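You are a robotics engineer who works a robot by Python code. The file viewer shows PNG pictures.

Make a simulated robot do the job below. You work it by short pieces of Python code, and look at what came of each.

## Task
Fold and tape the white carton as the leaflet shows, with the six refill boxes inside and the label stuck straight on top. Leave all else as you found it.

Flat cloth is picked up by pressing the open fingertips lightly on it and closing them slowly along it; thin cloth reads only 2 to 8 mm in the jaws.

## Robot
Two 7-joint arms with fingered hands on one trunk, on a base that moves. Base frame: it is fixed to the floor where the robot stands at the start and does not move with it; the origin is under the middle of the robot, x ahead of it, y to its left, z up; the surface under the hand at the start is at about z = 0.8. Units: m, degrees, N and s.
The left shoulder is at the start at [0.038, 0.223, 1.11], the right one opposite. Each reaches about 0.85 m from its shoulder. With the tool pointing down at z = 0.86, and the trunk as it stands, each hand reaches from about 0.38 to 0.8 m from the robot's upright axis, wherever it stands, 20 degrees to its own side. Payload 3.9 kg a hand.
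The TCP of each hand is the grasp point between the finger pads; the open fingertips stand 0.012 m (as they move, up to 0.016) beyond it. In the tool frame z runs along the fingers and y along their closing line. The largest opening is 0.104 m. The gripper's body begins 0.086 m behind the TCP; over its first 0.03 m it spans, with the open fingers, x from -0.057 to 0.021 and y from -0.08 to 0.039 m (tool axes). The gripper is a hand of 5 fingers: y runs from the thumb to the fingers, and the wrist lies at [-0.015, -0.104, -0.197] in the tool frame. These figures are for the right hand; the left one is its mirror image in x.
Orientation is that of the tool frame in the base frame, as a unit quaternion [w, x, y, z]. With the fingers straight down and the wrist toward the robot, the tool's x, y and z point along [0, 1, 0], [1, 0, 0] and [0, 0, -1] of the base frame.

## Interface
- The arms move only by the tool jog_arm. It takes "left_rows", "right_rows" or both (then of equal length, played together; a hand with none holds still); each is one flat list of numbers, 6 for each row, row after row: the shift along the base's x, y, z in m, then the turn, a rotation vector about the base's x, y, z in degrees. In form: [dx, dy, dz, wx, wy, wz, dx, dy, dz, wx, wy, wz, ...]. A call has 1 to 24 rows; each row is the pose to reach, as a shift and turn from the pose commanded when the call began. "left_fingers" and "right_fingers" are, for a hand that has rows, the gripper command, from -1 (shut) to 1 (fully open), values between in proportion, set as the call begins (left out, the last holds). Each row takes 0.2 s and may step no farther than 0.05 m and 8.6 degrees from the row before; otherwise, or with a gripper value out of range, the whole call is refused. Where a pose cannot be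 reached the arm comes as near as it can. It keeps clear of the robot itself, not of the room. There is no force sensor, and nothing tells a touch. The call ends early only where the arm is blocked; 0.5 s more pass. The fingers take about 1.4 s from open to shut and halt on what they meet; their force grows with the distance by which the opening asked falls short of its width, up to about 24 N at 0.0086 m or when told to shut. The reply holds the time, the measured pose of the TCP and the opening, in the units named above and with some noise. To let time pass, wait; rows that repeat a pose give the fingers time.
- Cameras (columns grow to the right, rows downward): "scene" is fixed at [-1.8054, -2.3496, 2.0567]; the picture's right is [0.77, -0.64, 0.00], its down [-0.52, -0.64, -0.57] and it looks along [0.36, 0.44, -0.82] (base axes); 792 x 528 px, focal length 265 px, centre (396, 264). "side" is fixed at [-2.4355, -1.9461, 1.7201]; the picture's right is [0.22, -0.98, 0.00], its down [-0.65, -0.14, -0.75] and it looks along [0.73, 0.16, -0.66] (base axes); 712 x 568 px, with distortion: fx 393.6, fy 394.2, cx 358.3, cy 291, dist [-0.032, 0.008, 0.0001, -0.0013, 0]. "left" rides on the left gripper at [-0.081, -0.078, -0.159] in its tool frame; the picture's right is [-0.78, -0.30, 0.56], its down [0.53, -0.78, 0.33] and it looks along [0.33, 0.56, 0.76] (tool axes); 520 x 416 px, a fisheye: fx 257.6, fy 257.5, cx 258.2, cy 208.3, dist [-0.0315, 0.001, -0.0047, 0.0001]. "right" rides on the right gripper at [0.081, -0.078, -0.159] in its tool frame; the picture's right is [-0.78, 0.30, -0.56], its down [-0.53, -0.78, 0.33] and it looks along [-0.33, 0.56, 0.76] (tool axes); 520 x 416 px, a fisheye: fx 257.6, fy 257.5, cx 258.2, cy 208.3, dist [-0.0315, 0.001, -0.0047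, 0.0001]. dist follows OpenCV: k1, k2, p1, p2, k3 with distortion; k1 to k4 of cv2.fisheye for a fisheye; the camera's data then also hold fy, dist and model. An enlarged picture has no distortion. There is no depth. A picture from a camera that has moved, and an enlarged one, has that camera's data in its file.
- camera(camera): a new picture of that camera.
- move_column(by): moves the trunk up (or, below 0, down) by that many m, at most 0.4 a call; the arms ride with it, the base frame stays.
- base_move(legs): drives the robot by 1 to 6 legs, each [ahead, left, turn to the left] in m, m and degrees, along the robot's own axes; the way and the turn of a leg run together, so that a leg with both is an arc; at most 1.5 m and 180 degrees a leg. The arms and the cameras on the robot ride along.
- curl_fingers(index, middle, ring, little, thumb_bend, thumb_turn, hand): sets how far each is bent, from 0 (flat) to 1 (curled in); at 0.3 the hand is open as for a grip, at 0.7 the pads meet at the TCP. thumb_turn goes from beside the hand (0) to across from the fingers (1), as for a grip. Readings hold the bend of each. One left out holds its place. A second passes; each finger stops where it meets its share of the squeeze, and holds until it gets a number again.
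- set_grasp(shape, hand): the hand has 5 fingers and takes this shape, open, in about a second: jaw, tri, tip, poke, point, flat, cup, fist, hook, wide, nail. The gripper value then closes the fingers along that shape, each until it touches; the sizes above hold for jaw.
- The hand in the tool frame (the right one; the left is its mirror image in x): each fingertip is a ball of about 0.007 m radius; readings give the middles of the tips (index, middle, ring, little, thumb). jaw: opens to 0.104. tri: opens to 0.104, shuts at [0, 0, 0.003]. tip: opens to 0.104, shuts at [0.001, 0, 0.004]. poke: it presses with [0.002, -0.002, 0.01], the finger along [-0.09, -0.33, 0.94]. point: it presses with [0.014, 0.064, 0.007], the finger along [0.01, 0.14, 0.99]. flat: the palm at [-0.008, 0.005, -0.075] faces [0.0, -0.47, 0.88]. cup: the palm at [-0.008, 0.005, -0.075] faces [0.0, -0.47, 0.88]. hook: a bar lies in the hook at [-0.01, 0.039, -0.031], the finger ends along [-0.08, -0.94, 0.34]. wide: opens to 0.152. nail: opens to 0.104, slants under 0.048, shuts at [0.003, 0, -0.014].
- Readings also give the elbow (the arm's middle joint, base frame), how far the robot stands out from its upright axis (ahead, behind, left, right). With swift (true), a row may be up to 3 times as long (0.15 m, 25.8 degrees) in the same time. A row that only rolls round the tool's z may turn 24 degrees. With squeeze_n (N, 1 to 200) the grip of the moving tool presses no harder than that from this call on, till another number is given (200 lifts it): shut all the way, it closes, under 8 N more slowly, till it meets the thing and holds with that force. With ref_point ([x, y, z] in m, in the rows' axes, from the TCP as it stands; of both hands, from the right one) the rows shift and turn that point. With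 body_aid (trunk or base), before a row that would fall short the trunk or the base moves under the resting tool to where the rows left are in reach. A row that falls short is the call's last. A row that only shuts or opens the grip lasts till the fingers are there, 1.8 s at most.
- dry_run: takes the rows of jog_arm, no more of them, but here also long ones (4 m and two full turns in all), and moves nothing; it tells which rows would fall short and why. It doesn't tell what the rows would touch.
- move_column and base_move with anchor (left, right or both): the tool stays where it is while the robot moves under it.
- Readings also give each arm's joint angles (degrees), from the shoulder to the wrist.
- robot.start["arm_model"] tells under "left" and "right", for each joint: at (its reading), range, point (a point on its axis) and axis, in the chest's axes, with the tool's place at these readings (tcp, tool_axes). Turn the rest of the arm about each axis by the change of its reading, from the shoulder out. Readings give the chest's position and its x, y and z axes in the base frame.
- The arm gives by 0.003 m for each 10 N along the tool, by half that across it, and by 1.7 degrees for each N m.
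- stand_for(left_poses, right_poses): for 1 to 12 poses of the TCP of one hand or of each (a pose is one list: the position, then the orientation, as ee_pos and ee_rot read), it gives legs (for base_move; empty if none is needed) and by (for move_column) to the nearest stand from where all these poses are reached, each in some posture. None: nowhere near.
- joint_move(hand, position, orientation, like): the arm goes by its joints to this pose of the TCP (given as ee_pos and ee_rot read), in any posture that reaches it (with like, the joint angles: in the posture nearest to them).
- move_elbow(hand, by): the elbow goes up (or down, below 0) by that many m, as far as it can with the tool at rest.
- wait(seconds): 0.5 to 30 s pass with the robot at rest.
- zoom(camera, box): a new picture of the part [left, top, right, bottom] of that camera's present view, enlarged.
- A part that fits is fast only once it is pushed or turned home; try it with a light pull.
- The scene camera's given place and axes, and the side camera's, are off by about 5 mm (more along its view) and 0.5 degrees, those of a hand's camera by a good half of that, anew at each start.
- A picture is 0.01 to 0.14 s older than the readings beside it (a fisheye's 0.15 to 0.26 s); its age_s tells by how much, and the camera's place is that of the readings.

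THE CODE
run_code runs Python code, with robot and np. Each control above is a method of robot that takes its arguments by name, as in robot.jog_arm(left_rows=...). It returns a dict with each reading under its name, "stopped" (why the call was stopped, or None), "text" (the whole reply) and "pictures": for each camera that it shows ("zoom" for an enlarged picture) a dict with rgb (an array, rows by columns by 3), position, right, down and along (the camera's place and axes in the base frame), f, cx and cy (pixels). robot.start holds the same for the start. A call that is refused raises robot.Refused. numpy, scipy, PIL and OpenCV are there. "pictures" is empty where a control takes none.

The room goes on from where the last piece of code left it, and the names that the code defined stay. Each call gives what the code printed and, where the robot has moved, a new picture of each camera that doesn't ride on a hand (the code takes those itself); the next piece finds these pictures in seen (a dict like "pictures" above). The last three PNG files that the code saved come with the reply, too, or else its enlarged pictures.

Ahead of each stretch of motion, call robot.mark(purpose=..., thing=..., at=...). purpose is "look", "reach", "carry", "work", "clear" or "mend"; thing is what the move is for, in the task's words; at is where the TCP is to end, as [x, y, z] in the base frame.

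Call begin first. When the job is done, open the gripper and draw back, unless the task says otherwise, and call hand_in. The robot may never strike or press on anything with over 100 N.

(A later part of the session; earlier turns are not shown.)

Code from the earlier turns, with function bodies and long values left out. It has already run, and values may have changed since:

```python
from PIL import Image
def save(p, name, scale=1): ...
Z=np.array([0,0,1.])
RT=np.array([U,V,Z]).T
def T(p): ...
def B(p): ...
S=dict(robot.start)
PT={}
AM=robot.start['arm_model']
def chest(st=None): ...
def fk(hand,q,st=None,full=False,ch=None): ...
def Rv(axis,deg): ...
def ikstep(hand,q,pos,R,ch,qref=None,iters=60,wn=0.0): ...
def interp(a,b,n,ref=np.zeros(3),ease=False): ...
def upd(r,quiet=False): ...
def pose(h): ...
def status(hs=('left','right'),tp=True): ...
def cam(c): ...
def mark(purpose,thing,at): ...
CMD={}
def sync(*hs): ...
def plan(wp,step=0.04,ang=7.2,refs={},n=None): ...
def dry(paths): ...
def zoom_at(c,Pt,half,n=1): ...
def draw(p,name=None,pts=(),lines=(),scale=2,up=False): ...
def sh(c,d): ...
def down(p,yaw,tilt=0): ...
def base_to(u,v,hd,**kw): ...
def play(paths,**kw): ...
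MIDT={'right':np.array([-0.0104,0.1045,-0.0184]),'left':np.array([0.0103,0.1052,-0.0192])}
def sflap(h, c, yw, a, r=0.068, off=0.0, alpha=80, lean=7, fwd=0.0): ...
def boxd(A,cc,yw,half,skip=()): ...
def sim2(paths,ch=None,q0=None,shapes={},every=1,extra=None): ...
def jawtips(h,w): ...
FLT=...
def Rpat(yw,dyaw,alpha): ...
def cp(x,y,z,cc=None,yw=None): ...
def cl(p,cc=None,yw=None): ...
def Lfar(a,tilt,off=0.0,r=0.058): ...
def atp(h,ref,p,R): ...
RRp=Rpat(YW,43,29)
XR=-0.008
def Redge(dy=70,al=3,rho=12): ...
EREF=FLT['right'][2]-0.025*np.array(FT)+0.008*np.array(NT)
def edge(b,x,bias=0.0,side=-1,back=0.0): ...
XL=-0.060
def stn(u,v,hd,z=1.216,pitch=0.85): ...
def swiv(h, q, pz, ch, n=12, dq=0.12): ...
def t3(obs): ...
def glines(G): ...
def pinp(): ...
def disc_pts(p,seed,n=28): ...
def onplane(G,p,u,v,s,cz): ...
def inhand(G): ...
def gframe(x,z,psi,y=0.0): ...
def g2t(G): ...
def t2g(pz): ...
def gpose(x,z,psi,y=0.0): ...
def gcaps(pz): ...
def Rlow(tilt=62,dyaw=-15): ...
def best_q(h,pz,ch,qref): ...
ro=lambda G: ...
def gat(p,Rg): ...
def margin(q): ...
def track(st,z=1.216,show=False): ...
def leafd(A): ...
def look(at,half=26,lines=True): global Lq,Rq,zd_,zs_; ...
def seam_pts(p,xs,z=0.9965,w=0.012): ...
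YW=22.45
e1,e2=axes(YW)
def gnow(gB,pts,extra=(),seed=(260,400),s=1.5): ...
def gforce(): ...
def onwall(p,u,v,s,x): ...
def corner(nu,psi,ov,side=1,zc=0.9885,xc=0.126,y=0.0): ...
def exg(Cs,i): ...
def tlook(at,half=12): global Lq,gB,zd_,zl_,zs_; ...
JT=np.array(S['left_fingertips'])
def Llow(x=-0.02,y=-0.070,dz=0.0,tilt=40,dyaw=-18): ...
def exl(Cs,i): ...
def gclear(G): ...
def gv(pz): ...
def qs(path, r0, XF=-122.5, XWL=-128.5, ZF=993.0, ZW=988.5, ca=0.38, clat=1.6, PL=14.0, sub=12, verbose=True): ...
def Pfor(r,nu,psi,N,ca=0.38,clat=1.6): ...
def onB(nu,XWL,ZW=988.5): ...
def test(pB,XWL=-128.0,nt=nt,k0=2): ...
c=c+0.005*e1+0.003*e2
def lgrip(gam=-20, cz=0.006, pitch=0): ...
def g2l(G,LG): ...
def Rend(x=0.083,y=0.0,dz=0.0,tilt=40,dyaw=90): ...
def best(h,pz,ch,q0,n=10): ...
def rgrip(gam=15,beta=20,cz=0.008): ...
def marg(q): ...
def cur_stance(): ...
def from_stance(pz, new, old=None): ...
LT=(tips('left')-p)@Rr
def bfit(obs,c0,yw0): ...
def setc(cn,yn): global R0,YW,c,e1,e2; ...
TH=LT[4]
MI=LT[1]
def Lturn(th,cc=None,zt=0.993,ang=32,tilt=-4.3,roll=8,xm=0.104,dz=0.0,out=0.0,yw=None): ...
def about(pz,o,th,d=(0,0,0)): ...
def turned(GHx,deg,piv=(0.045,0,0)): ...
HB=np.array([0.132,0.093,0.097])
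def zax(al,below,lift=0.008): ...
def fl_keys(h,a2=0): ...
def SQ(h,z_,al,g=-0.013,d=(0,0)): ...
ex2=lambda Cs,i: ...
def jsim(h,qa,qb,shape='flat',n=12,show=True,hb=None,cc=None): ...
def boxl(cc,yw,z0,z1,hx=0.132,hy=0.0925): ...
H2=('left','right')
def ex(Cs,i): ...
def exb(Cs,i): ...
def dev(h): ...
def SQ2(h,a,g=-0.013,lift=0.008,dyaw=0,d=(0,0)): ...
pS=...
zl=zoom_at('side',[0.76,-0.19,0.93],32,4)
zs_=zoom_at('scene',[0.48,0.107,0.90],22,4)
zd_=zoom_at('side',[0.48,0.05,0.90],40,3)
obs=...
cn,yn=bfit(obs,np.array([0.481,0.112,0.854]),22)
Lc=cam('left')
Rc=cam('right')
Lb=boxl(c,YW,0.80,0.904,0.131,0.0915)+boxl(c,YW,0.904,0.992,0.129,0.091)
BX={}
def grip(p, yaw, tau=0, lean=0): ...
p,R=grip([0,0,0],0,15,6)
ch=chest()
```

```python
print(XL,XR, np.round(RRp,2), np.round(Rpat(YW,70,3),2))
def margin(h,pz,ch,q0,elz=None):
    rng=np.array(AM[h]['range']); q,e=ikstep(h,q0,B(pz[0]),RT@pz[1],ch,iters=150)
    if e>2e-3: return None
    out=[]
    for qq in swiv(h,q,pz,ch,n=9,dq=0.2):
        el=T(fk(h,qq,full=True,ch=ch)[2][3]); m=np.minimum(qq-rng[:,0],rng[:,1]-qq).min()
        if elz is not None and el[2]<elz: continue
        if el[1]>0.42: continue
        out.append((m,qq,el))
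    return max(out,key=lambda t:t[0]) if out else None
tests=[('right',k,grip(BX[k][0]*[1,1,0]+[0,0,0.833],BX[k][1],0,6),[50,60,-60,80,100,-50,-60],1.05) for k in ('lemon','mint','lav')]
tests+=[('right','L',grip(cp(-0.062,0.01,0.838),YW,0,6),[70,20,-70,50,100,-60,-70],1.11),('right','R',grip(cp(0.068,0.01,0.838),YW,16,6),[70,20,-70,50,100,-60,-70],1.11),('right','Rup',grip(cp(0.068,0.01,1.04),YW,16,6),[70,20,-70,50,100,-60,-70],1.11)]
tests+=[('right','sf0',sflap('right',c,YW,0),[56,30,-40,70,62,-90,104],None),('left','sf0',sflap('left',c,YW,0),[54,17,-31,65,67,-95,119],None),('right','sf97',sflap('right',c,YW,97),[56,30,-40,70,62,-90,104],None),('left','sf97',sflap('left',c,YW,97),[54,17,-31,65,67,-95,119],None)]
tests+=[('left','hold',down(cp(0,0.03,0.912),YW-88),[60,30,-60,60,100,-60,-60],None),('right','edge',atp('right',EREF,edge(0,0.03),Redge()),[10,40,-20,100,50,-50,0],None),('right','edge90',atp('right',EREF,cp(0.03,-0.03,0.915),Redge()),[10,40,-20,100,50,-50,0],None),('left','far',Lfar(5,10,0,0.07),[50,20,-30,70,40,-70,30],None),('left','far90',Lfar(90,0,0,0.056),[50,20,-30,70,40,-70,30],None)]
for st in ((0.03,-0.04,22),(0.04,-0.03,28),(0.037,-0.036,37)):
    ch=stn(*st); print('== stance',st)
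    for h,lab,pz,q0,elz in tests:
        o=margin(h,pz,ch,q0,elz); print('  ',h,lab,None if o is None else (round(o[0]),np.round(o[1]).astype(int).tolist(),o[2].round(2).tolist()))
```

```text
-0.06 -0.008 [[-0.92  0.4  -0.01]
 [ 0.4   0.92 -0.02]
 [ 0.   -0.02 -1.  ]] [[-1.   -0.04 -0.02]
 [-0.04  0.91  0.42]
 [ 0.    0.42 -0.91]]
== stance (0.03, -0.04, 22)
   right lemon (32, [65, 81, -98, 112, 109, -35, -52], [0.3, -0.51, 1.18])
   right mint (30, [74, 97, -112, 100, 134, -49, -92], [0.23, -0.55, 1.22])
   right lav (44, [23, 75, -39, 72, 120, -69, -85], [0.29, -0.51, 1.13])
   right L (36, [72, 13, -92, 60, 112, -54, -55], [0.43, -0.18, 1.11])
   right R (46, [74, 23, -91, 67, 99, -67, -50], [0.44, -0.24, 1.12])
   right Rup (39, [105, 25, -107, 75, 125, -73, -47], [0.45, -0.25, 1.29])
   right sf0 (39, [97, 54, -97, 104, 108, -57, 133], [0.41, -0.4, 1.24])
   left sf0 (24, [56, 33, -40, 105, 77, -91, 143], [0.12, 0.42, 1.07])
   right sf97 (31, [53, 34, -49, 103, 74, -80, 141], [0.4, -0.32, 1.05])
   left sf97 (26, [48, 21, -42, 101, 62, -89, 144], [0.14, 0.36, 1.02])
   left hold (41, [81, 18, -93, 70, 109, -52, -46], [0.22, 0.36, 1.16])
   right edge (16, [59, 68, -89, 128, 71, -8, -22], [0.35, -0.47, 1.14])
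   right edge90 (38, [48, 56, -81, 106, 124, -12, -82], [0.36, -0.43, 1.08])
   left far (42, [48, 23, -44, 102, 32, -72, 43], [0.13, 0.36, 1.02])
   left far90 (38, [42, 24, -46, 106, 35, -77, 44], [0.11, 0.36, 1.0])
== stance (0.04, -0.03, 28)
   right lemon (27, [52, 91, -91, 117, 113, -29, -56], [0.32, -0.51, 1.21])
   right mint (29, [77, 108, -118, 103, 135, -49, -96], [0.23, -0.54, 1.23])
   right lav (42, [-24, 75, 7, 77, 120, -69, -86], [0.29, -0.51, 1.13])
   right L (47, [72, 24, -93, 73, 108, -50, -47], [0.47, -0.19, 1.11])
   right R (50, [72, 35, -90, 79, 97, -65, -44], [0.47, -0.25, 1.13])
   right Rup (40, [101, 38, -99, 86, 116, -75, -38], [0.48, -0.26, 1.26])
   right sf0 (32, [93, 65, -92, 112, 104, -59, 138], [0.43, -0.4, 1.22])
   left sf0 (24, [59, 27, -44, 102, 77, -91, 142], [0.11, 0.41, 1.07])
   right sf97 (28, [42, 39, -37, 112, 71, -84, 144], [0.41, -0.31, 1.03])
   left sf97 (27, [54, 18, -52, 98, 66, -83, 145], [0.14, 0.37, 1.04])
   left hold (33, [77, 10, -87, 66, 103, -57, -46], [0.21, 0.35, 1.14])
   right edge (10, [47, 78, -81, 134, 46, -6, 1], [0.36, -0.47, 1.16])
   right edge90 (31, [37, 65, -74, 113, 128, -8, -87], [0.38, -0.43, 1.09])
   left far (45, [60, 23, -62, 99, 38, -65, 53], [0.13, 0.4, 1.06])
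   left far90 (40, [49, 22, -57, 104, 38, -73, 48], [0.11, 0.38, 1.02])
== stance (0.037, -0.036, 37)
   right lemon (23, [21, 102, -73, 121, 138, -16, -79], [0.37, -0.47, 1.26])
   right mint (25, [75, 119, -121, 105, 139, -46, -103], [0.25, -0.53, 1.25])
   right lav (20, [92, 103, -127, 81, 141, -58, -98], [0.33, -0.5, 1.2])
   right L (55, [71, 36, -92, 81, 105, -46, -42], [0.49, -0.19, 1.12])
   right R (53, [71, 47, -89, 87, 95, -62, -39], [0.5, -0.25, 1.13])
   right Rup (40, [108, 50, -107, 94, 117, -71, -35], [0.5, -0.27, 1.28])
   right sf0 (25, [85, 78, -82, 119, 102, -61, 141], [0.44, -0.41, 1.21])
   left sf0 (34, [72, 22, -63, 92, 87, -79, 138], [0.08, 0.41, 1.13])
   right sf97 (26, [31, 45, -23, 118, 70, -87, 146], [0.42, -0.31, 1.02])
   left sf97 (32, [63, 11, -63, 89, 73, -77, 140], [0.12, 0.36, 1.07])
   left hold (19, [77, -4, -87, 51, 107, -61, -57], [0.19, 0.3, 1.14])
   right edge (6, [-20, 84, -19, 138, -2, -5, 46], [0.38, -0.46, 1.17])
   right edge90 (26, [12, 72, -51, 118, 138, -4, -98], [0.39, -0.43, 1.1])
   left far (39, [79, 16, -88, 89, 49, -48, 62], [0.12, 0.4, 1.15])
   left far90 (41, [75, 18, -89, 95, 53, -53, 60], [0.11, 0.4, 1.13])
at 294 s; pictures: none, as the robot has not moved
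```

```python
ST=(0.022,-0.036,20)
def pick(k,tau=0,lean=6,da=0.002,dl=0.0,z=0.831):
    cen,yw=BX[k]; a=np.array([np.cos(np.radians(yw)),np.sin(np.radians(yw)),0]); l=np.cross(Z,a)
    return grip(cen*[1,1,0]+da*a+dl*l+z*Z,yw,tau,lean)
hov1=sh(pick('lemon',10),[0,0,0.085])
Lpark=sflap('left',c,YW,0,off=0.06)
hovb=from_stance(hov1,ST); Lb_=from_stance(Lpark,ST)
w1=sh(CMD['right'],0.045*e1+[0,0,0.03])
w2=atp('right',MIDT['right'],np.array([0.50,-0.13,0.93]),down([0,0,0],10,32)[1])
pa=plan({'right':[w1,w2,hovb],'left':[sh(CMD['left'],-0.025*e1+[0,0,0.02]),Lb_]})
def cdist(P,hx=0.132,hy=0.0925,zt=0.993):
    l=np.array([cl(p) for p in np.atleast_2d(P)]); d=np.stack([np.abs(l[:,0])-hx,np.abs(l[:,1])-hy,l[:,2]-zt],1)
    return (np.linalg.norm(np.maximum(d,0),axis=1)+np.minimum(d.max(1),0)).min()
def ex2(Cs,i):
    p,R=pa['right'][i]; tp=p+FLT['right']@R.T
    return 'R %s L %s tips %.3f z %.3f leaf %.3f'%(boxd(Cs['right'],np.array([c[0],c[1],0.896]),YW,np.array([0.132,0.0925,0.097])),boxd(Cs['left'],np.array([c[0],c[1],0.896]),YW,np.array([0.132,0.0925,0.097])),cdist(tp),tp[:,2].min(),leafd(Cs['right']))
q=sim2(pa,shapes={'left':'flat','right':'flat'},every=2,extra=ex2); print(len(pa['right']))
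```

```text
0 r [  57   18  -22   55   62 -103  103] e0.000 el[ 0.33 -0.25  1.06] l [ 54  17 -31  65  67 -95 118] e0.000 el[0.11 0.34 1.04]  | 0.282 fing-fing R (0.017, 'fing') L (0.001, 'fing') tips 0.039 z 0.863 leaf 0.120
2 r [  56   24  -22   61   63 -106  100] e0.000 el[ 0.33 -0.29  1.06] l [ 54  18 -31  65  67 -96 118] e0.000 el[0.11 0.34 1.04]  | 0.326 upper-upper R (0.076, 'fing') L (0.01, 'fing') tips 0.099 z 0.879 leaf 0.119
4 r [  51   29  -25   75   57 -105   99] e0.000 el[ 0.31 -0.32  1.04] l [ 55  19 -30  65  68 -97 118] e0.000 el[0.11 0.35 1.05]  | 0.326 upper-upper R (0.087, 'palm') L (0.018, 'fing') tips 0.126 z 0.877 leaf 0.116
6 r [  47   33  -29   88   51 -102   98] e0.000 el[ 0.3  -0.34  1.03] l [ 55  20 -30  67  68 -98 119] e0.000 el[0.1  0.35 1.05]  | 0.326 upper-upper R (0.079, 'wrist') L (0.024, 'fing') tips 0.138 z 0.881 leaf 0.117
8 r [ 43  36 -34  99  42 -99  97] e0.000 el[ 0.29 -0.36  1.03] l [ 55  21 -29  69  69 -99 120] e0.000 el[0.1  0.36 1.05]  | 0.326 upper-upper R (0.062, 'wrist') L (0.026, 'fing') tips 0.142 z 0.889 leaf 0.122
10 r [ 40  39 -40 107  32 -97  97] e0.000 el[ 0.28 -0.38  1.02] l [  54   22  -29   72   69 -100  122] e0.000 el[0.1  0.36 1.05]  | 0.314 wrist-cam R (0.046, 'wrist') L (0.029, 'fing') tips 0.140 z 0.897 leaf 0.130
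12 r [ 37  42 -47 115  19 -94  97] e0.000 el[ 0.26 -0.4   1.02] l [  53   23  -28   75   70 -101  123] e0.000 el[0.09 0.36 1.04]  | 0.290 palm-cam R (0.042, 'wrist') L (0.031, 'fing') tips 0.131 z 0.907 leaf 0.143
14 r [ 33  45 -55 120   4 -90  96] e0.000 el[ 0.25 -0.41  1.02] l [  53   24  -27   78   70 -101  124] e0.000 el[0.09 0.37 1.04]  | 0.277 palm-cam R (0.051, 'palm') L (0.034, 'fing') tips 0.118 z 0.916 leaf 0.160
16 r [ 30  48 -62 123 -12 -86  96] e0.000 el[ 0.23 -0.43  1.02] l [  52   25  -27   81   71 -102  126] e0.000 el[0.08 0.37 1.04]  | 0.285 palm-cam R (0.056, 'palm') L (0.036, 'fing') tips 0.101 z 0.923 leaf 0.180
18 r [ 26  53 -69 125 -27 -80  96] e0.000 el[ 0.22 -0.46  1.03] l [  51   26  -26   85   71 -102  127] e0.000 el[0.07 0.37 1.04]  | 0.316 fing-cam R (0.069, 'fing') L (0.039, 'fing') tips 0.083 z 0.927 leaf 0.204
20 r [ 24  64 -72 129 -31 -66  95] e0.000 el[ 0.2  -0.5   1.07] l [  50   27  -25   88   72 -102  128] e0.000 el[0.07 0.38 1.04]  | 0.326 upper-upper R (0.069, 'fing') L (0.042, 'fing') tips 0.073 z 0.926 leaf 0.223
22 r [ 28  74 -74 132 -25 -51  89] e0.000 el[ 0.2  -0.53  1.12] l [  50   28  -24   91   72 -103  130] e0.000 el[0.06 0.38 1.04]  | 0.326 upper-upper R (0.064, 'fing') L (0.044, 'fing') tips 0.066 z 0.924 leaf 0.236
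24 r [ 34  82 -75 133  -9 -35  73] e0.000 el[ 0.19 -0.54  1.16] l [  49   29  -24   94   72 -103  131] e0.000 el[0.06 0.39 1.03]  | 0.326 upper-upper R (0.059, 'fing') L (0.047, 'fing') tips 0.064 z 0.922 leaf 0.248
26 r [ 45  86 -78 131  28 -26  37] e0.000 el[ 0.18 -0.55  1.19] l [  48   30  -23   97   73 -103  132] e0.000 el[0.05 0.39 1.03]  | 0.326 upper-upper R (0.057, 'fing') L (0.049, 'fing') tips 0.064 z 0.920 leaf 0.260
28 r [ 54  85 -78 127  72 -33  -6] e0.000 el[ 0.19 -0.55  1.19] l [  47   31  -22  100   73 -103  133] e0.000 el[0.04 0.39 1.03]  | 0.326 upper-upper R (0.059, 'fing') L (0.052, 'fing') tips 0.068 z 0.918 leaf 0.274
30 r [ 59  82 -76 122  91 -49 -25] e0.000 el[ 0.21 -0.54  1.18] l [  46   32  -21  103   73 -103  134] e0.000 el[0.04 0.4  1.03]  | 0.326 upper-upper R (0.067, 'fing') L (0.054, 'fing') tips 0.078 z 0.916 leaf 0.288
32 r [ 62  78 -75 117  98 -60 -31] e0.000 el[ 0.22 -0.52  1.18] l [  46   32  -20  105   73 -103  135] e0.000 el[0.03 0.4  1.03]  | 0.326 upper-upper R (0.075, 'fing') L (0.056, 'fing') tips 0.085 z 0.915 leaf 0.299
33
at 294 s; pictures: none, as the robot has not moved
```

```python
pa=plan({'right':[w1,w2,hovb],'left':[sh(CMD['left'],-0.025*e1+[0,0,0.02]),Lb_]},ang=8.2)
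r=dry(pa)
if 'every row is in reach' in r['text']:
    mark('reach','lemon refill box',hov1[0])
    r=play(pa); status(tp=False)
    if not r.get('stopped'):
        upd(robot.set_grasp(shape='jaw',hand='right'))
        r=base_to(*ST); sync(); status()
        print('off',(CMD['right'][0]-hov1[0]).round(4))
def bxl(k):
    P4=np.array([PT[k+'_'+j] for j in ('nl','nr','fr','fl','nl')]); return P4
Rq=cam('right'); Lq=cam('left')
Image.fromarray(np.hstack([draw(Lq,lines=Lb,scale=1.6),draw(Rq,lines=[bxl(k) for k in BX]+Lb,scale=1.6)])).save('h.png')
zd_=zoom_at('side',[0.48,-0.1,0.92],45,2); save(zd_,'z.png',1.3)
```

```text
dry: every row is in reach
left tcp [0.3602 0.2337 1.0618] q [  47   35  -24  105   76 -100  136] elbow [0.027 0.409 1.042] bend [0.0, 0.0, 0.0, 0.0, 0.7, 0.0] w 0.0
right tcp [ 0.3596 -0.2067  0.9155] q [ 58  78 -71 117  97 -61 -32] elbow [ 0.223 -0.523  1.174] bend [0.0, 0.0, 0.0, 0.01, 0.7, 0.0] w 0.0962
t 303.0 robot [-0.047 -0.044] 19.5 chest [-0.071 -0.056  1.217] pitch 0.9 [-0.331, 0.061]
left tcp [0.4256 0.2447 1.0623] q [  47   35  -24  105   76 -100  136] elbow [0.092 0.417 1.042] bend [0.0, 0.0, 0.0, 0.0, 0.7, 0.0] w 0.0
   tips [[0.4265, 0.3082, 0.9848], [0.4079, 0.298, 0.9699], [0.3857, 0.2901, 0.9749], [0.3599, 0.2867, 0.995], [0.4421, 0.3217, 1.0338]]
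right tcp [ 0.4301 -0.1953  0.9149] q [ 58  78 -71 117  97 -61 -31] elbow [ 0.292 -0.513  1.174] bend [0.3, 0.3, 0.3, 0.3, 0.35, 0.97] w 0.0978
   tips [[0.4271, -0.1391, 0.9029], [0.443, -0.1381, 0.9004], [0.4602, -0.138, 0.9009], [0.4782, -0.1396, 0.9195], [0.4272, -0.2531, 0.9244]]
t 305.6 robot [ 0.022 -0.042] 19.8 chest [-0.004 -0.048  1.216] pitch 0.9 [-0.331, 0.06]
off [-0.0009  0.0002 -0.0011]
at 308 s; pictures: scene, side, h.png, z.png
```

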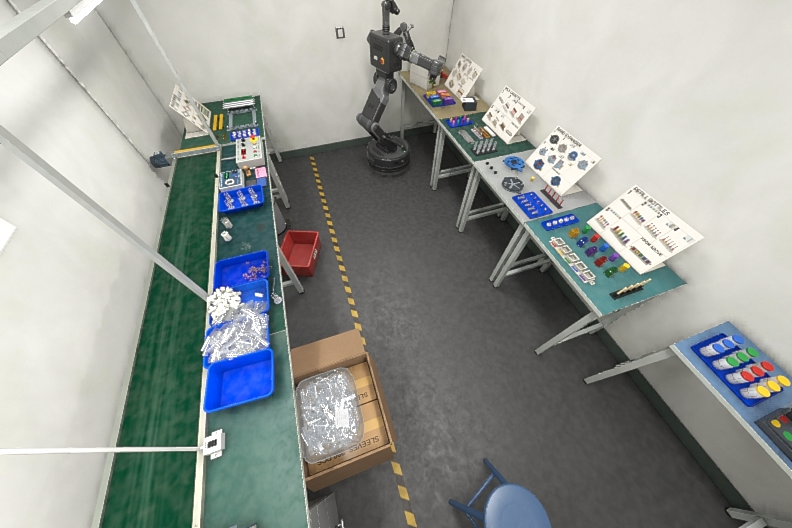

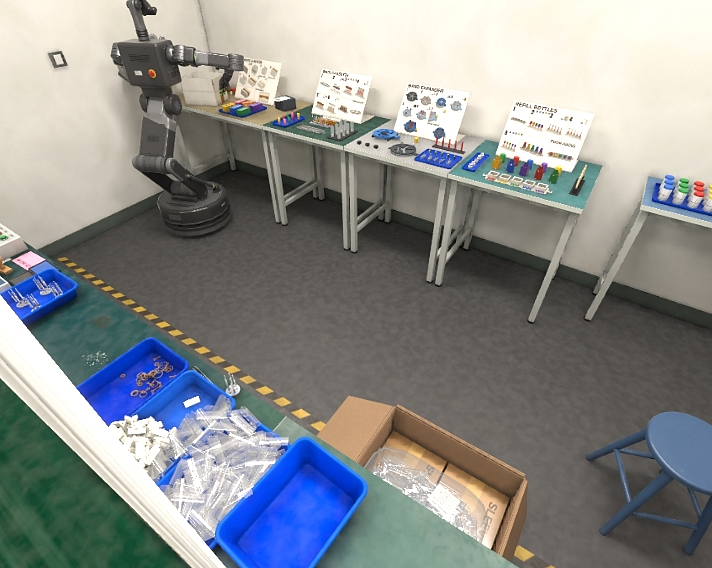

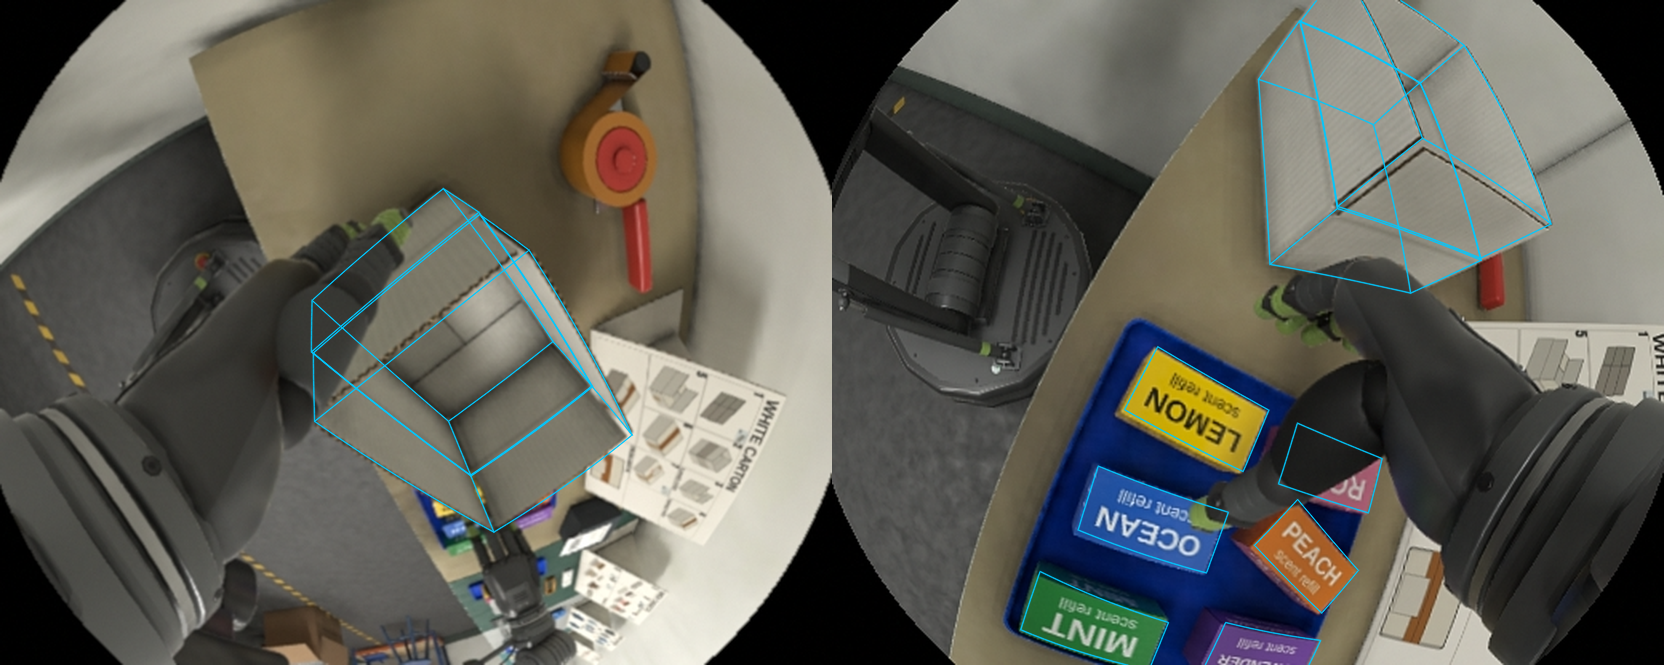

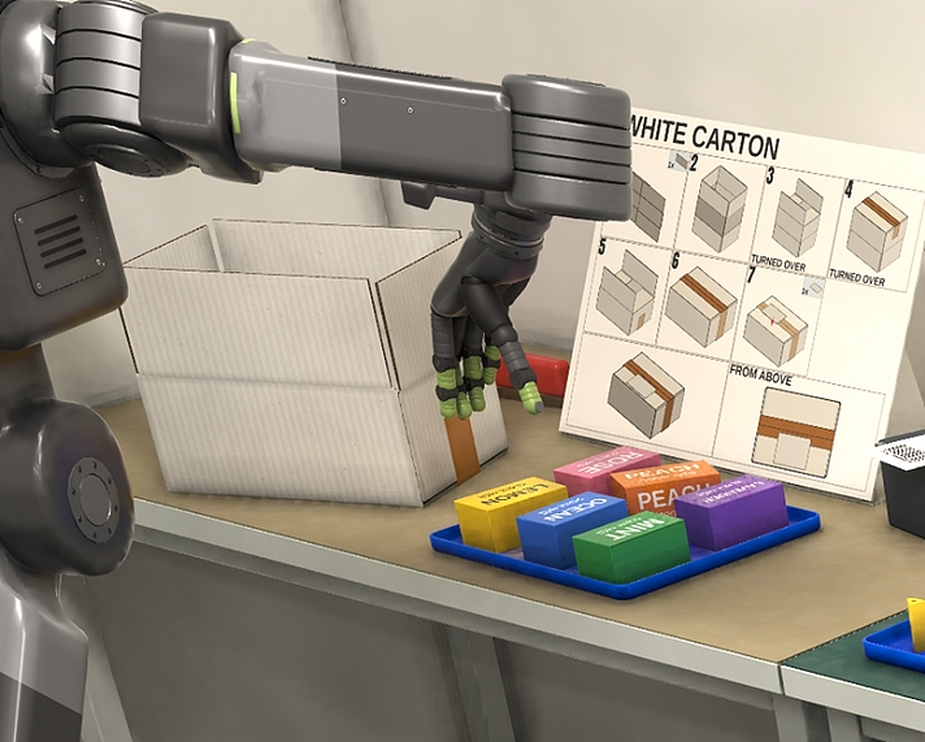

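```python
val=lambda w:2*w/0.104-1
def place(k,g,x,y,floor,tilt=0):
    cen,yw=BX[k]; o=cen*[1,1,0]+[0,0,0.8025]; Rr=Rv(e2,-tilt)@Rv(Z,YW-yw)
    o2=cp(x,y,floor+0.0235*abs(np.sin(np.radians(tilt))))
    return o2+Rr@(g[0]-o),Rr@g[1]
def hpts(w=0.047):
    P=[(t,0.008) for t in jawtips('right',w)]
    for x in (0.012,-0.011,-0.03,-0.047): P+=[((x,0.026+w/2,-0.04),0.011),((x,0.028,-0.078),0.013)]
    P+=[((0.002,-0.017-w/2,-0.035),0.011),((0.002,-0.04,-0.075),0.017),((0.081,-0.078,-0.159),0.019),((0.05,-0.07,-0.16),0.006)]
    ax=np.array([0,0.759,0.65]); nn=np.array([0,-0.65,0.759]); W=np.array([-0.015,-0.104,-0.197])
    for s_,r_ in((0.045,0.04),(0.07,0.043),(0.10,0.03)):
        for a in np.radians(np.arange(0,360,30)): P.append((W+s_*ax+r_*np.cos(a)*nn+0.042*np.sin(a)*np.array([1,0,0]),0.002))
    for x in(-0.03,0,0.03): P.append((W+[x,0,0],0.036))
    return np.array([p for p,r in P],float),np.array([r for p,r in P])
def wallclear(pz,w=0.047):
    P,r=hpts(w); l=np.array([cl(p) for p in pz[0]+P@pz[1].T]); out={}
    for nme,ax,val_,top,oth,half in(('R',0,0.129,0.989,1,0.091),('L',0,-0.129,0.989,1,0.091),('N',1,-0.091,0.993,0,0.13),('F',1,0.091,0.993,0,0.13)):
        d=np.sqrt((l[:,ax]-val_)**2+np.maximum(l[:,2]-top,0)**2+np.maximum(np.abs(l[:,oth])-half,0)**2)-r-0.0015; i=d.argmin(); out[nme]=(round(d[i]*1000),int(i))
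    return out
g1=pick('lemon',10,z=0.828)
for lab,pz in (('Rlow',place('lemon',g1,0.067,0.008,0.808,6)),('Rup',place('lemon',g1,0.067,0.008,0.847,0)),('Mlow',place('lemon',pick('lemon',4,z=0.83),0.002,0.008,0.804)),('Llow',place('lemon',pick('lemon',0,z=0.83),-0.063,0.008,0.808))):
    print(lab,cl(pz[0]).round(3),wallclear(pz),wallclear(pz,0.057))
mark('reach','lemon refill box',g1[0])
r=play({'right':[sh(g1,[0,0,dz]) for dz in (0.078,0.062,0.045,0.03,0.017,0.007,0.001,0)]},right_fingers=val(0.063),squeeze_n=10)
print(dev('right'),S['right_grip_width'])
r=play({'right':[g1]},right_fingers=-1)
print(dev('right'),S['right_grip_width']); status(('right',))
Rq=cam('right'); draw(Rq,'h.png',lines=[bxl(k) for k in BX],scale=2.2)
```

```text
Rlow [0.064 0.01  0.836] {'R': (7, 17), 'L': (122, 5), 'N': (25, 15), 'F': (4, 38)} {'R': (7, 17), 'L': (117, 5), 'N': (25, 15), 'F': (4, 38)}
Rup [0.067 0.01  0.872] {'R': (9, 29), 'L': (128, 9), 'N': (48, 15), 'F': (9, 50)} {'R': (9, 29), 'L': (123, 11), 'N': (48, 15), 'F': (9, 50)}
Mlow [0.002 0.01  0.832] {'R': (17, 53), 'L': (66, 5), 'N': (18, 15), 'F': (2, 53)} {'R': (17, 53), 'L': (61, 7), 'N': (18, 15), 'F': (2, 53)}
Llow [-0.063  0.01   0.836] {'R': (58, 53), 'L': (4, 5), 'N': (18, 15), 'F': (0, 53)} {'R': (58, 53), 'L': (-1, 9), 'N': (18, 15), 'F': (0, 53)}
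(array([-0.0021,  0.0005, -0.0001]), array([-0. ,  0.1,  0.1])) 0.0617
(array([-0.0022,  0.0005,  0.    ]), array([-0. ,  0.1,  0.1])) 0.0436
right tcp [ 0.4288 -0.195   0.828 ] q [ 50  73 -75 110  92 -51 -36] elbow [ 0.3   -0.502  1.148] bend [0.53, 0.54, 0.55, 0.44, 0.53, 1.0] w 0.0436
   tips [[0.4243, -0.1674, 0.8202], [0.441, -0.1674, 0.8179], [0.4582, -0.1709, 0.8202], [0.476, -0.1533, 0.8292], [0.4258, -0.2252, 0.8302]]
t 311.8 robot [ 0.022 -0.042] 19.8 chest [-0.003 -0.047  1.216] pitch 0.9 [-0.331, 0.06]
at 312 s; pictures: scene, side, h.png
```

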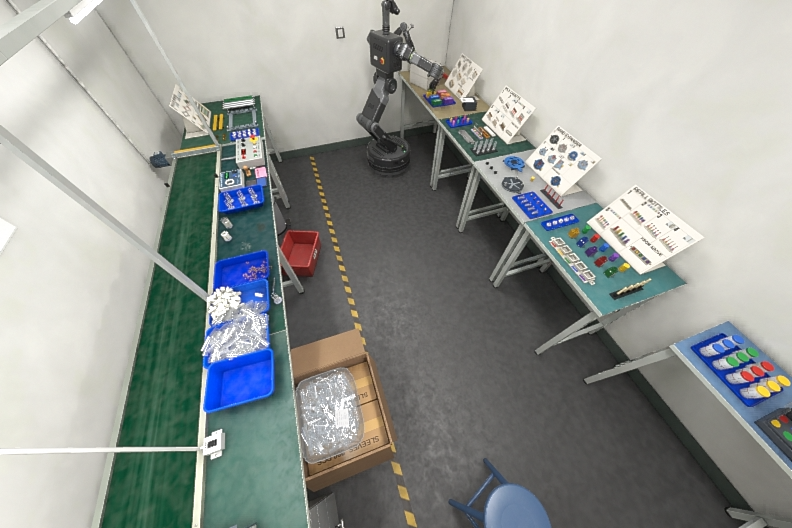

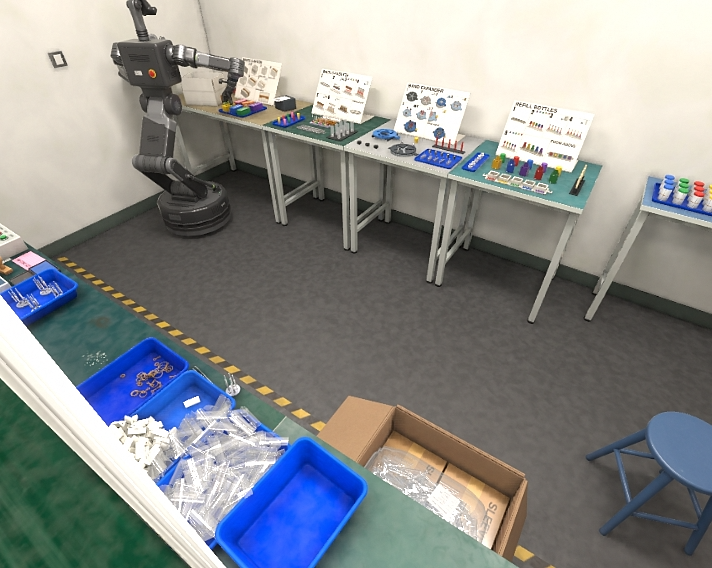

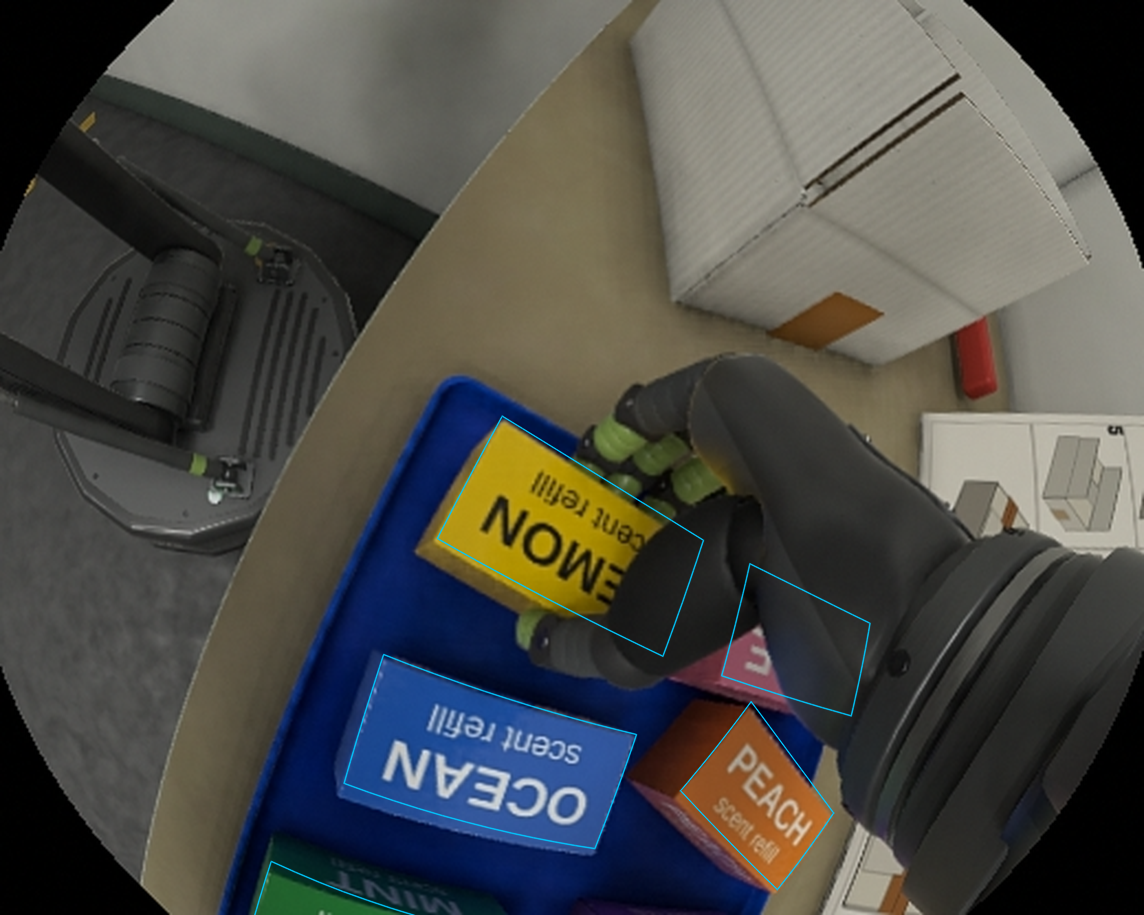

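```python
ZT=1.04
def over(a,b,za=0.13,zb=0.0):
    # arc from low pose a to the pose b above the carton
    up=sh(a,[0,0,0.07]); mid=interp(a,b,4)
    m1=(np.array([*(a[0]+(b[0]-a[0])*0.13)[:2],0.985]),mid[0][1]); m2=(np.array([*(a[0]+(b[0]-a[0])*0.50)[:2],ZT+0.012]),mid[1][1]); m3=(np.array([*(a[0]+(b[0]-a[0])*0.88)[:2],ZT]),interp(a,b,10)[8][1])
    return [sh(a,[0,0,0.055]),m1,m2,m3,(np.array([b[0][0],b[0][1],0.995]),b[1])]
def boxcorn(k,g,pz):
    cen,yw=BX[k]; a=np.array([np.cos(np.radians(yw)),np.sin(np.radians(yw)),0]); l=np.cross(Z,a)
    P=np.array([cen*[1,1,0]+sa*0.045*a+sl_*0.0235*l+z*Z for z in(0.8025,0.8415) for sa,sl_ in((-1,1),(-1,-1),(1,-1),(1,1))])
    return pz[0]+(P-g[0])@g[1]@pz[1].T
def pathclear(ps,k=None,g=None,w=0.047):
    m=(999,); mb=(999,)
    for i,pz in enumerate(ps):
        o=wallclear(pz,w); mm=min((v[0],kk,v[1],i) for kk,v in o.items()); m=min(m,mm)
        if k:
            C=boxcorn(k,g,pz); C=np.vstack([C]+[(C[i_]+C[j_])/2 for i_,j_ in((0,1),(1,2),(2,3),(3,0))]); l=np.array([cl(p) for p in C])
            for ax,v_,top,oth,half in((0,0.129,0.989,1,0.091),(0,-0.129,0.989,1,0.091),(1,-0.091,0.993,0,0.13),(1,0.091,0.993,0,0.13)):
                d=np.sqrt((l[:,ax]-v_)**2+np.maximum(l[:,2]-top,0)**2+np.maximum(np.abs(l[:,oth])-half,0)**2).min(); mb=min(mb,(round(d*1000),i))
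    return m,mb
pl1=place('lemon',g1,0.067,0.001,0.808,6)
pa=plan({'right':over(g1,pl1)+[sh(pl1,[0,0,0.075])]},step=0.042)
fine=sum([interp(a,b,4) for a,b in zip([CMD['right']]+pa['right'][:-1],pa['right'])],[])
print(len(pa['right']),pathclear(fine,'lemon',g1))
def ex3(Cs,i): return 'fore %s'%(boxd({k:Cs['right'][k] for k in('fore','elbow','upper')},np.array([c[0],c[1],0.896]),YW,np.array([0.132,0.0925,0.097])),)
q=sim2({'right':pa['right']+[pl1]},shapes={'left':'flat'},every=3,extra=ex3)
mark('carry','lemon refill box',pl1[0])
r=play(pa); status(('right',)); print(dev('right'))
def boxlines(k,g,pz):
    C=boxcorn(k,g,pz); return [C[[0,1,2,3,0]],C[[4,5,6,7,4]]]
Rq=cam('right'); Lq=cam('left'); ln=boxlines('lemon',g1,pose('right'))
Image.fromarray(np.hstack([draw(Lq,lines=ln,scale=1.7),draw(Rq,lines=ln,scale=1.7)])).save('h.png')
zd_=zoom_at('side',[0.48,0.05,0.98],40,2); save(zd_,'z.png',1.3)
```

```text
15 ((19, 'F', 12, 54), (27, 38))
0 r [ 51  74 -75 111  92 -53 -35] e0.000 el[ 0.3  -0.5   1.15]  | 0.326 upper-upper fore (0.188, 'fore')
3 r [ 63  74 -68 116  99 -69 -30] e0.000 el[ 0.31 -0.5   1.17]  | 0.326 upper-upper fore (0.221, 'fore')
6 r [ 76  57 -64 108 102 -85 -25] e0.000 el[ 0.38 -0.43  1.17]  | 0.313 palm-palm fore (0.246, 'fore')
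9 r [ 82  34 -68  87  99 -91 -32] e0.000 el[ 0.43 -0.3   1.18]  | 0.216 palm-palm fore (0.214, 'fore')
12 r [ 77  23 -73  73  93 -86 -43] e0.000 el[ 0.43 -0.24  1.15]  | 0.164 fing-palm fore (0.134, 'fore')
15 r [ 67  20 -77  64  88 -75 -51] e0.000 el[ 0.41 -0.23  1.09]  | 0.180 fing-palm fore (0.013, 'fore')
right tcp [0.5137 0.0577 0.9114] q [ 73  22 -75  71  91 -81 -46] elbow [ 0.428 -0.242  1.125] bend [0.54, 0.54, 0.55, 0.44, 0.53, 1.0] w 0.0436
   tips [[0.4981, 0.0791, 0.9005], [0.5132, 0.0858, 0.8989], [0.5298, 0.0915, 0.9009], [0.5377, 0.1158, 0.9079], [0.525, 0.0302, 0.9172]]
t 315.9 robot [ 0.022 -0.042] 19.8 chest [-0.003 -0.047  1.218] pitch 0.9 [-0.331, 0.06]
(array([0.0013, 0.0009, 0.0006]), array([-0.1,  0. , -0.2]))
at 316 s; pictures: scene, side, h.png, z.png
```

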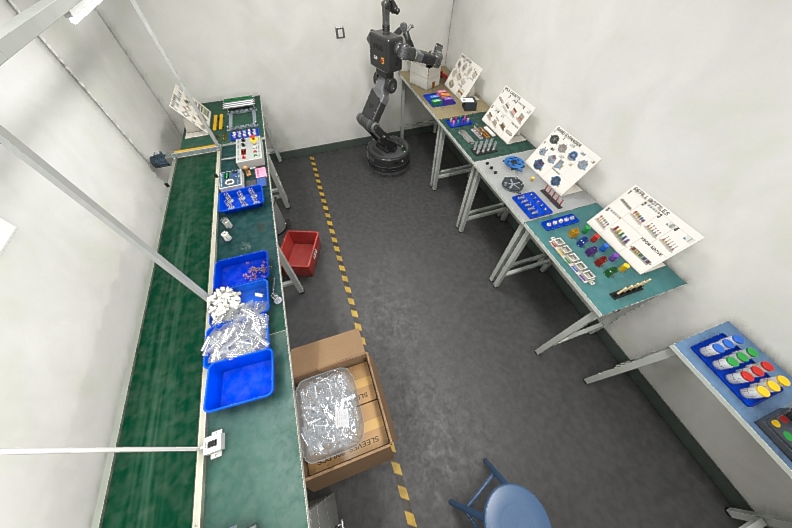

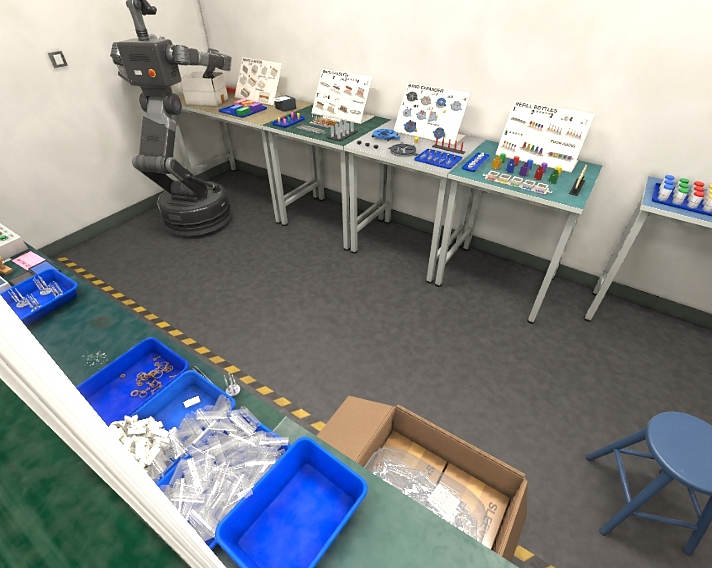

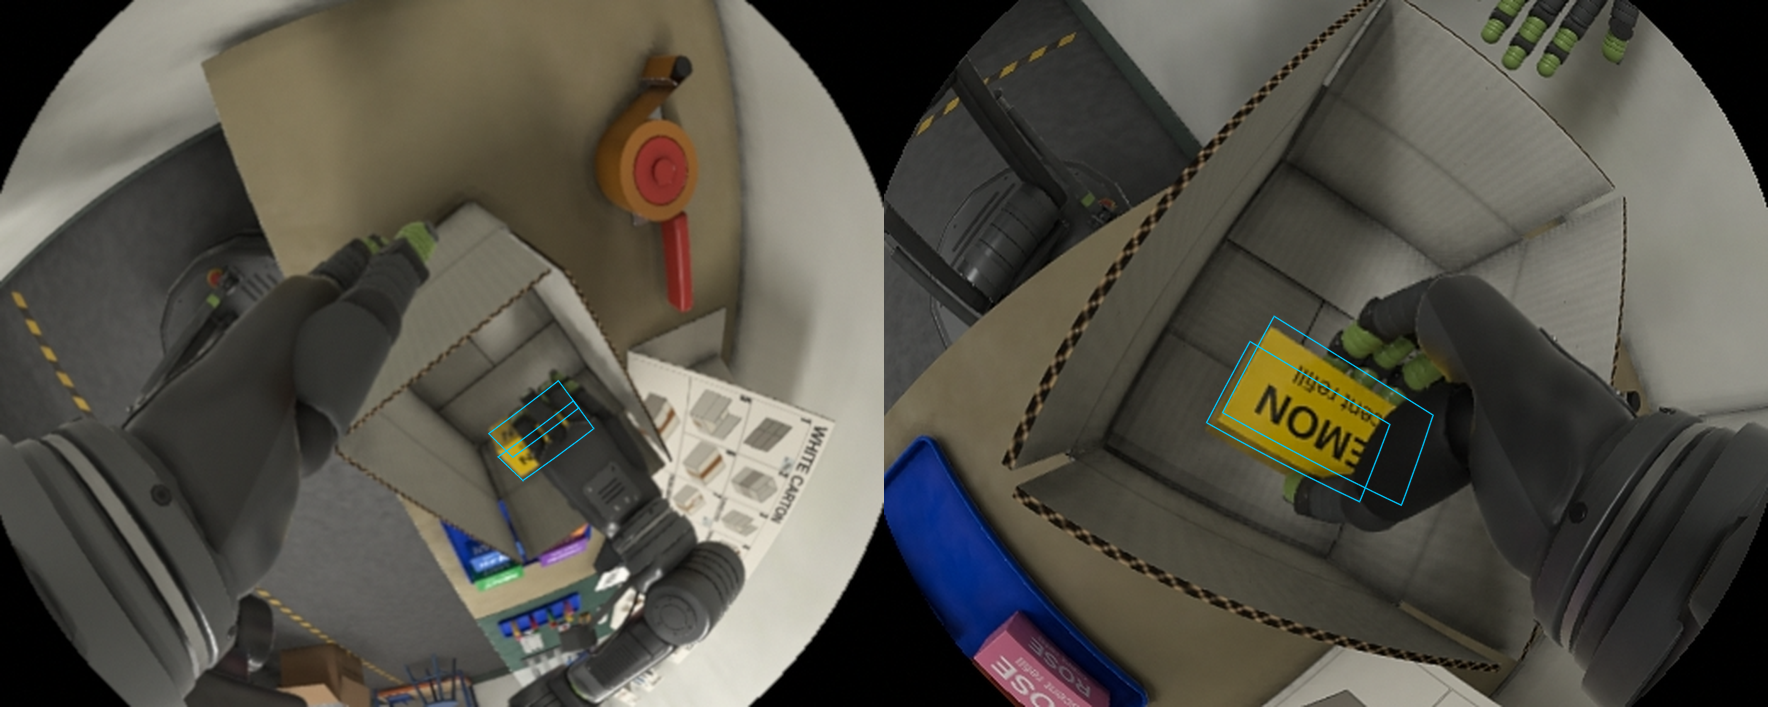

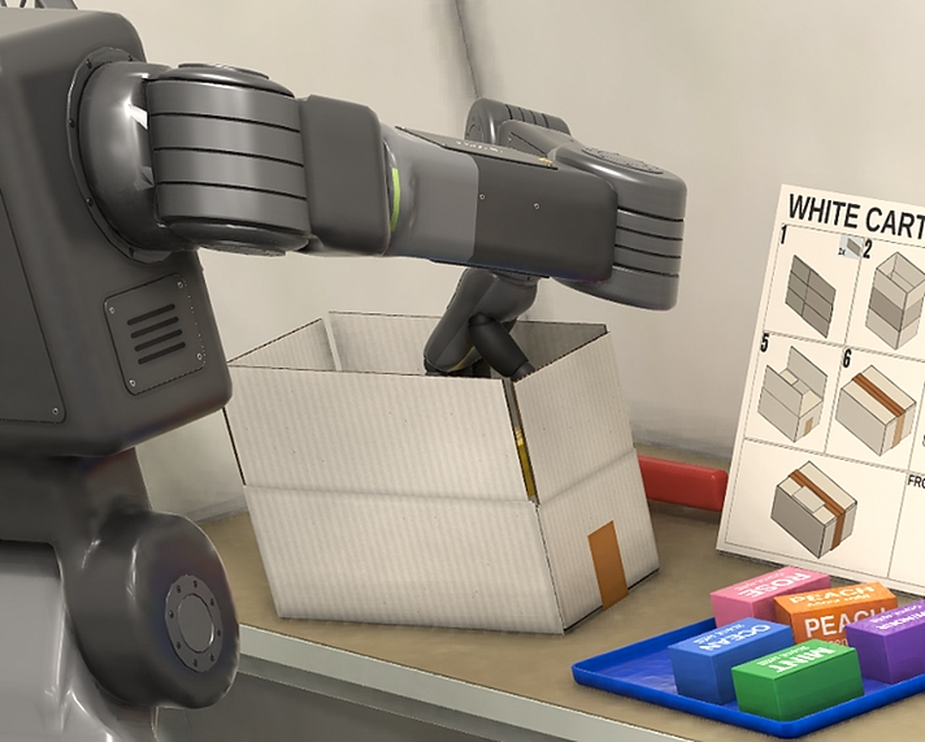

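```python
r=play({'right':[sh(pl1,[0,0,dz]) for dz in (0.06,0.04,0.022,0.01,0.003,0.0005)]}); print(dev('right'))
mark('clear','lemon refill box',pl1[0])
r=play({'right':[CMD['right']]},right_fingers=val(0.059)); print(dev('right'),S['right_grip_width']); status(('right',))
Rq=cam('right'); Lq=cam('left')
def slot(x,y,z): return [[cp(x+sx*0.0228,y+sy*0.045,z) for sx,sy in((-1,-1),(1,-1),(1,1),(-1,1),(-1,-1))]]
ln=slot(0.067,0.001,0.846)+boxl(c,YW,0.80,0.904,0.131,0.0915)[1:2]
Image.fromarray(np.hstack([draw(Lq,lines=ln,scale=1.7),draw(Rq,lines=ln,scale=1.7)])).save('h.png')
```

```text
(array([-0.0015,  0.    ,  0.0019]), array([-0.1,  0. , -0.2]))
(array([-0.0011,  0.0001,  0.0019]), array([-0.1,  0. , -0.2])) 0.0601
right tcp [0.5113 0.0569 0.8382] q [ 67  20 -78  66  88 -74 -50] elbow [ 0.412 -0.233  1.096] bend [0.47, 0.48, 0.47, 0.45, 0.47, 0.99] w 0.0601
   tips [[0.4927, 0.0855, 0.8248], [0.5081, 0.0911, 0.8236], [0.5237, 0.1005, 0.8247], [0.5352, 0.1136, 0.835], [0.5252, 0.0227, 0.8458]]
t 319.1 robot [ 0.022 -0.042] 19.8 chest [-0.004 -0.045  1.217] pitch 0.9 [-0.331, 0.06]
at 319 s; pictures: scene, side, h.png
```

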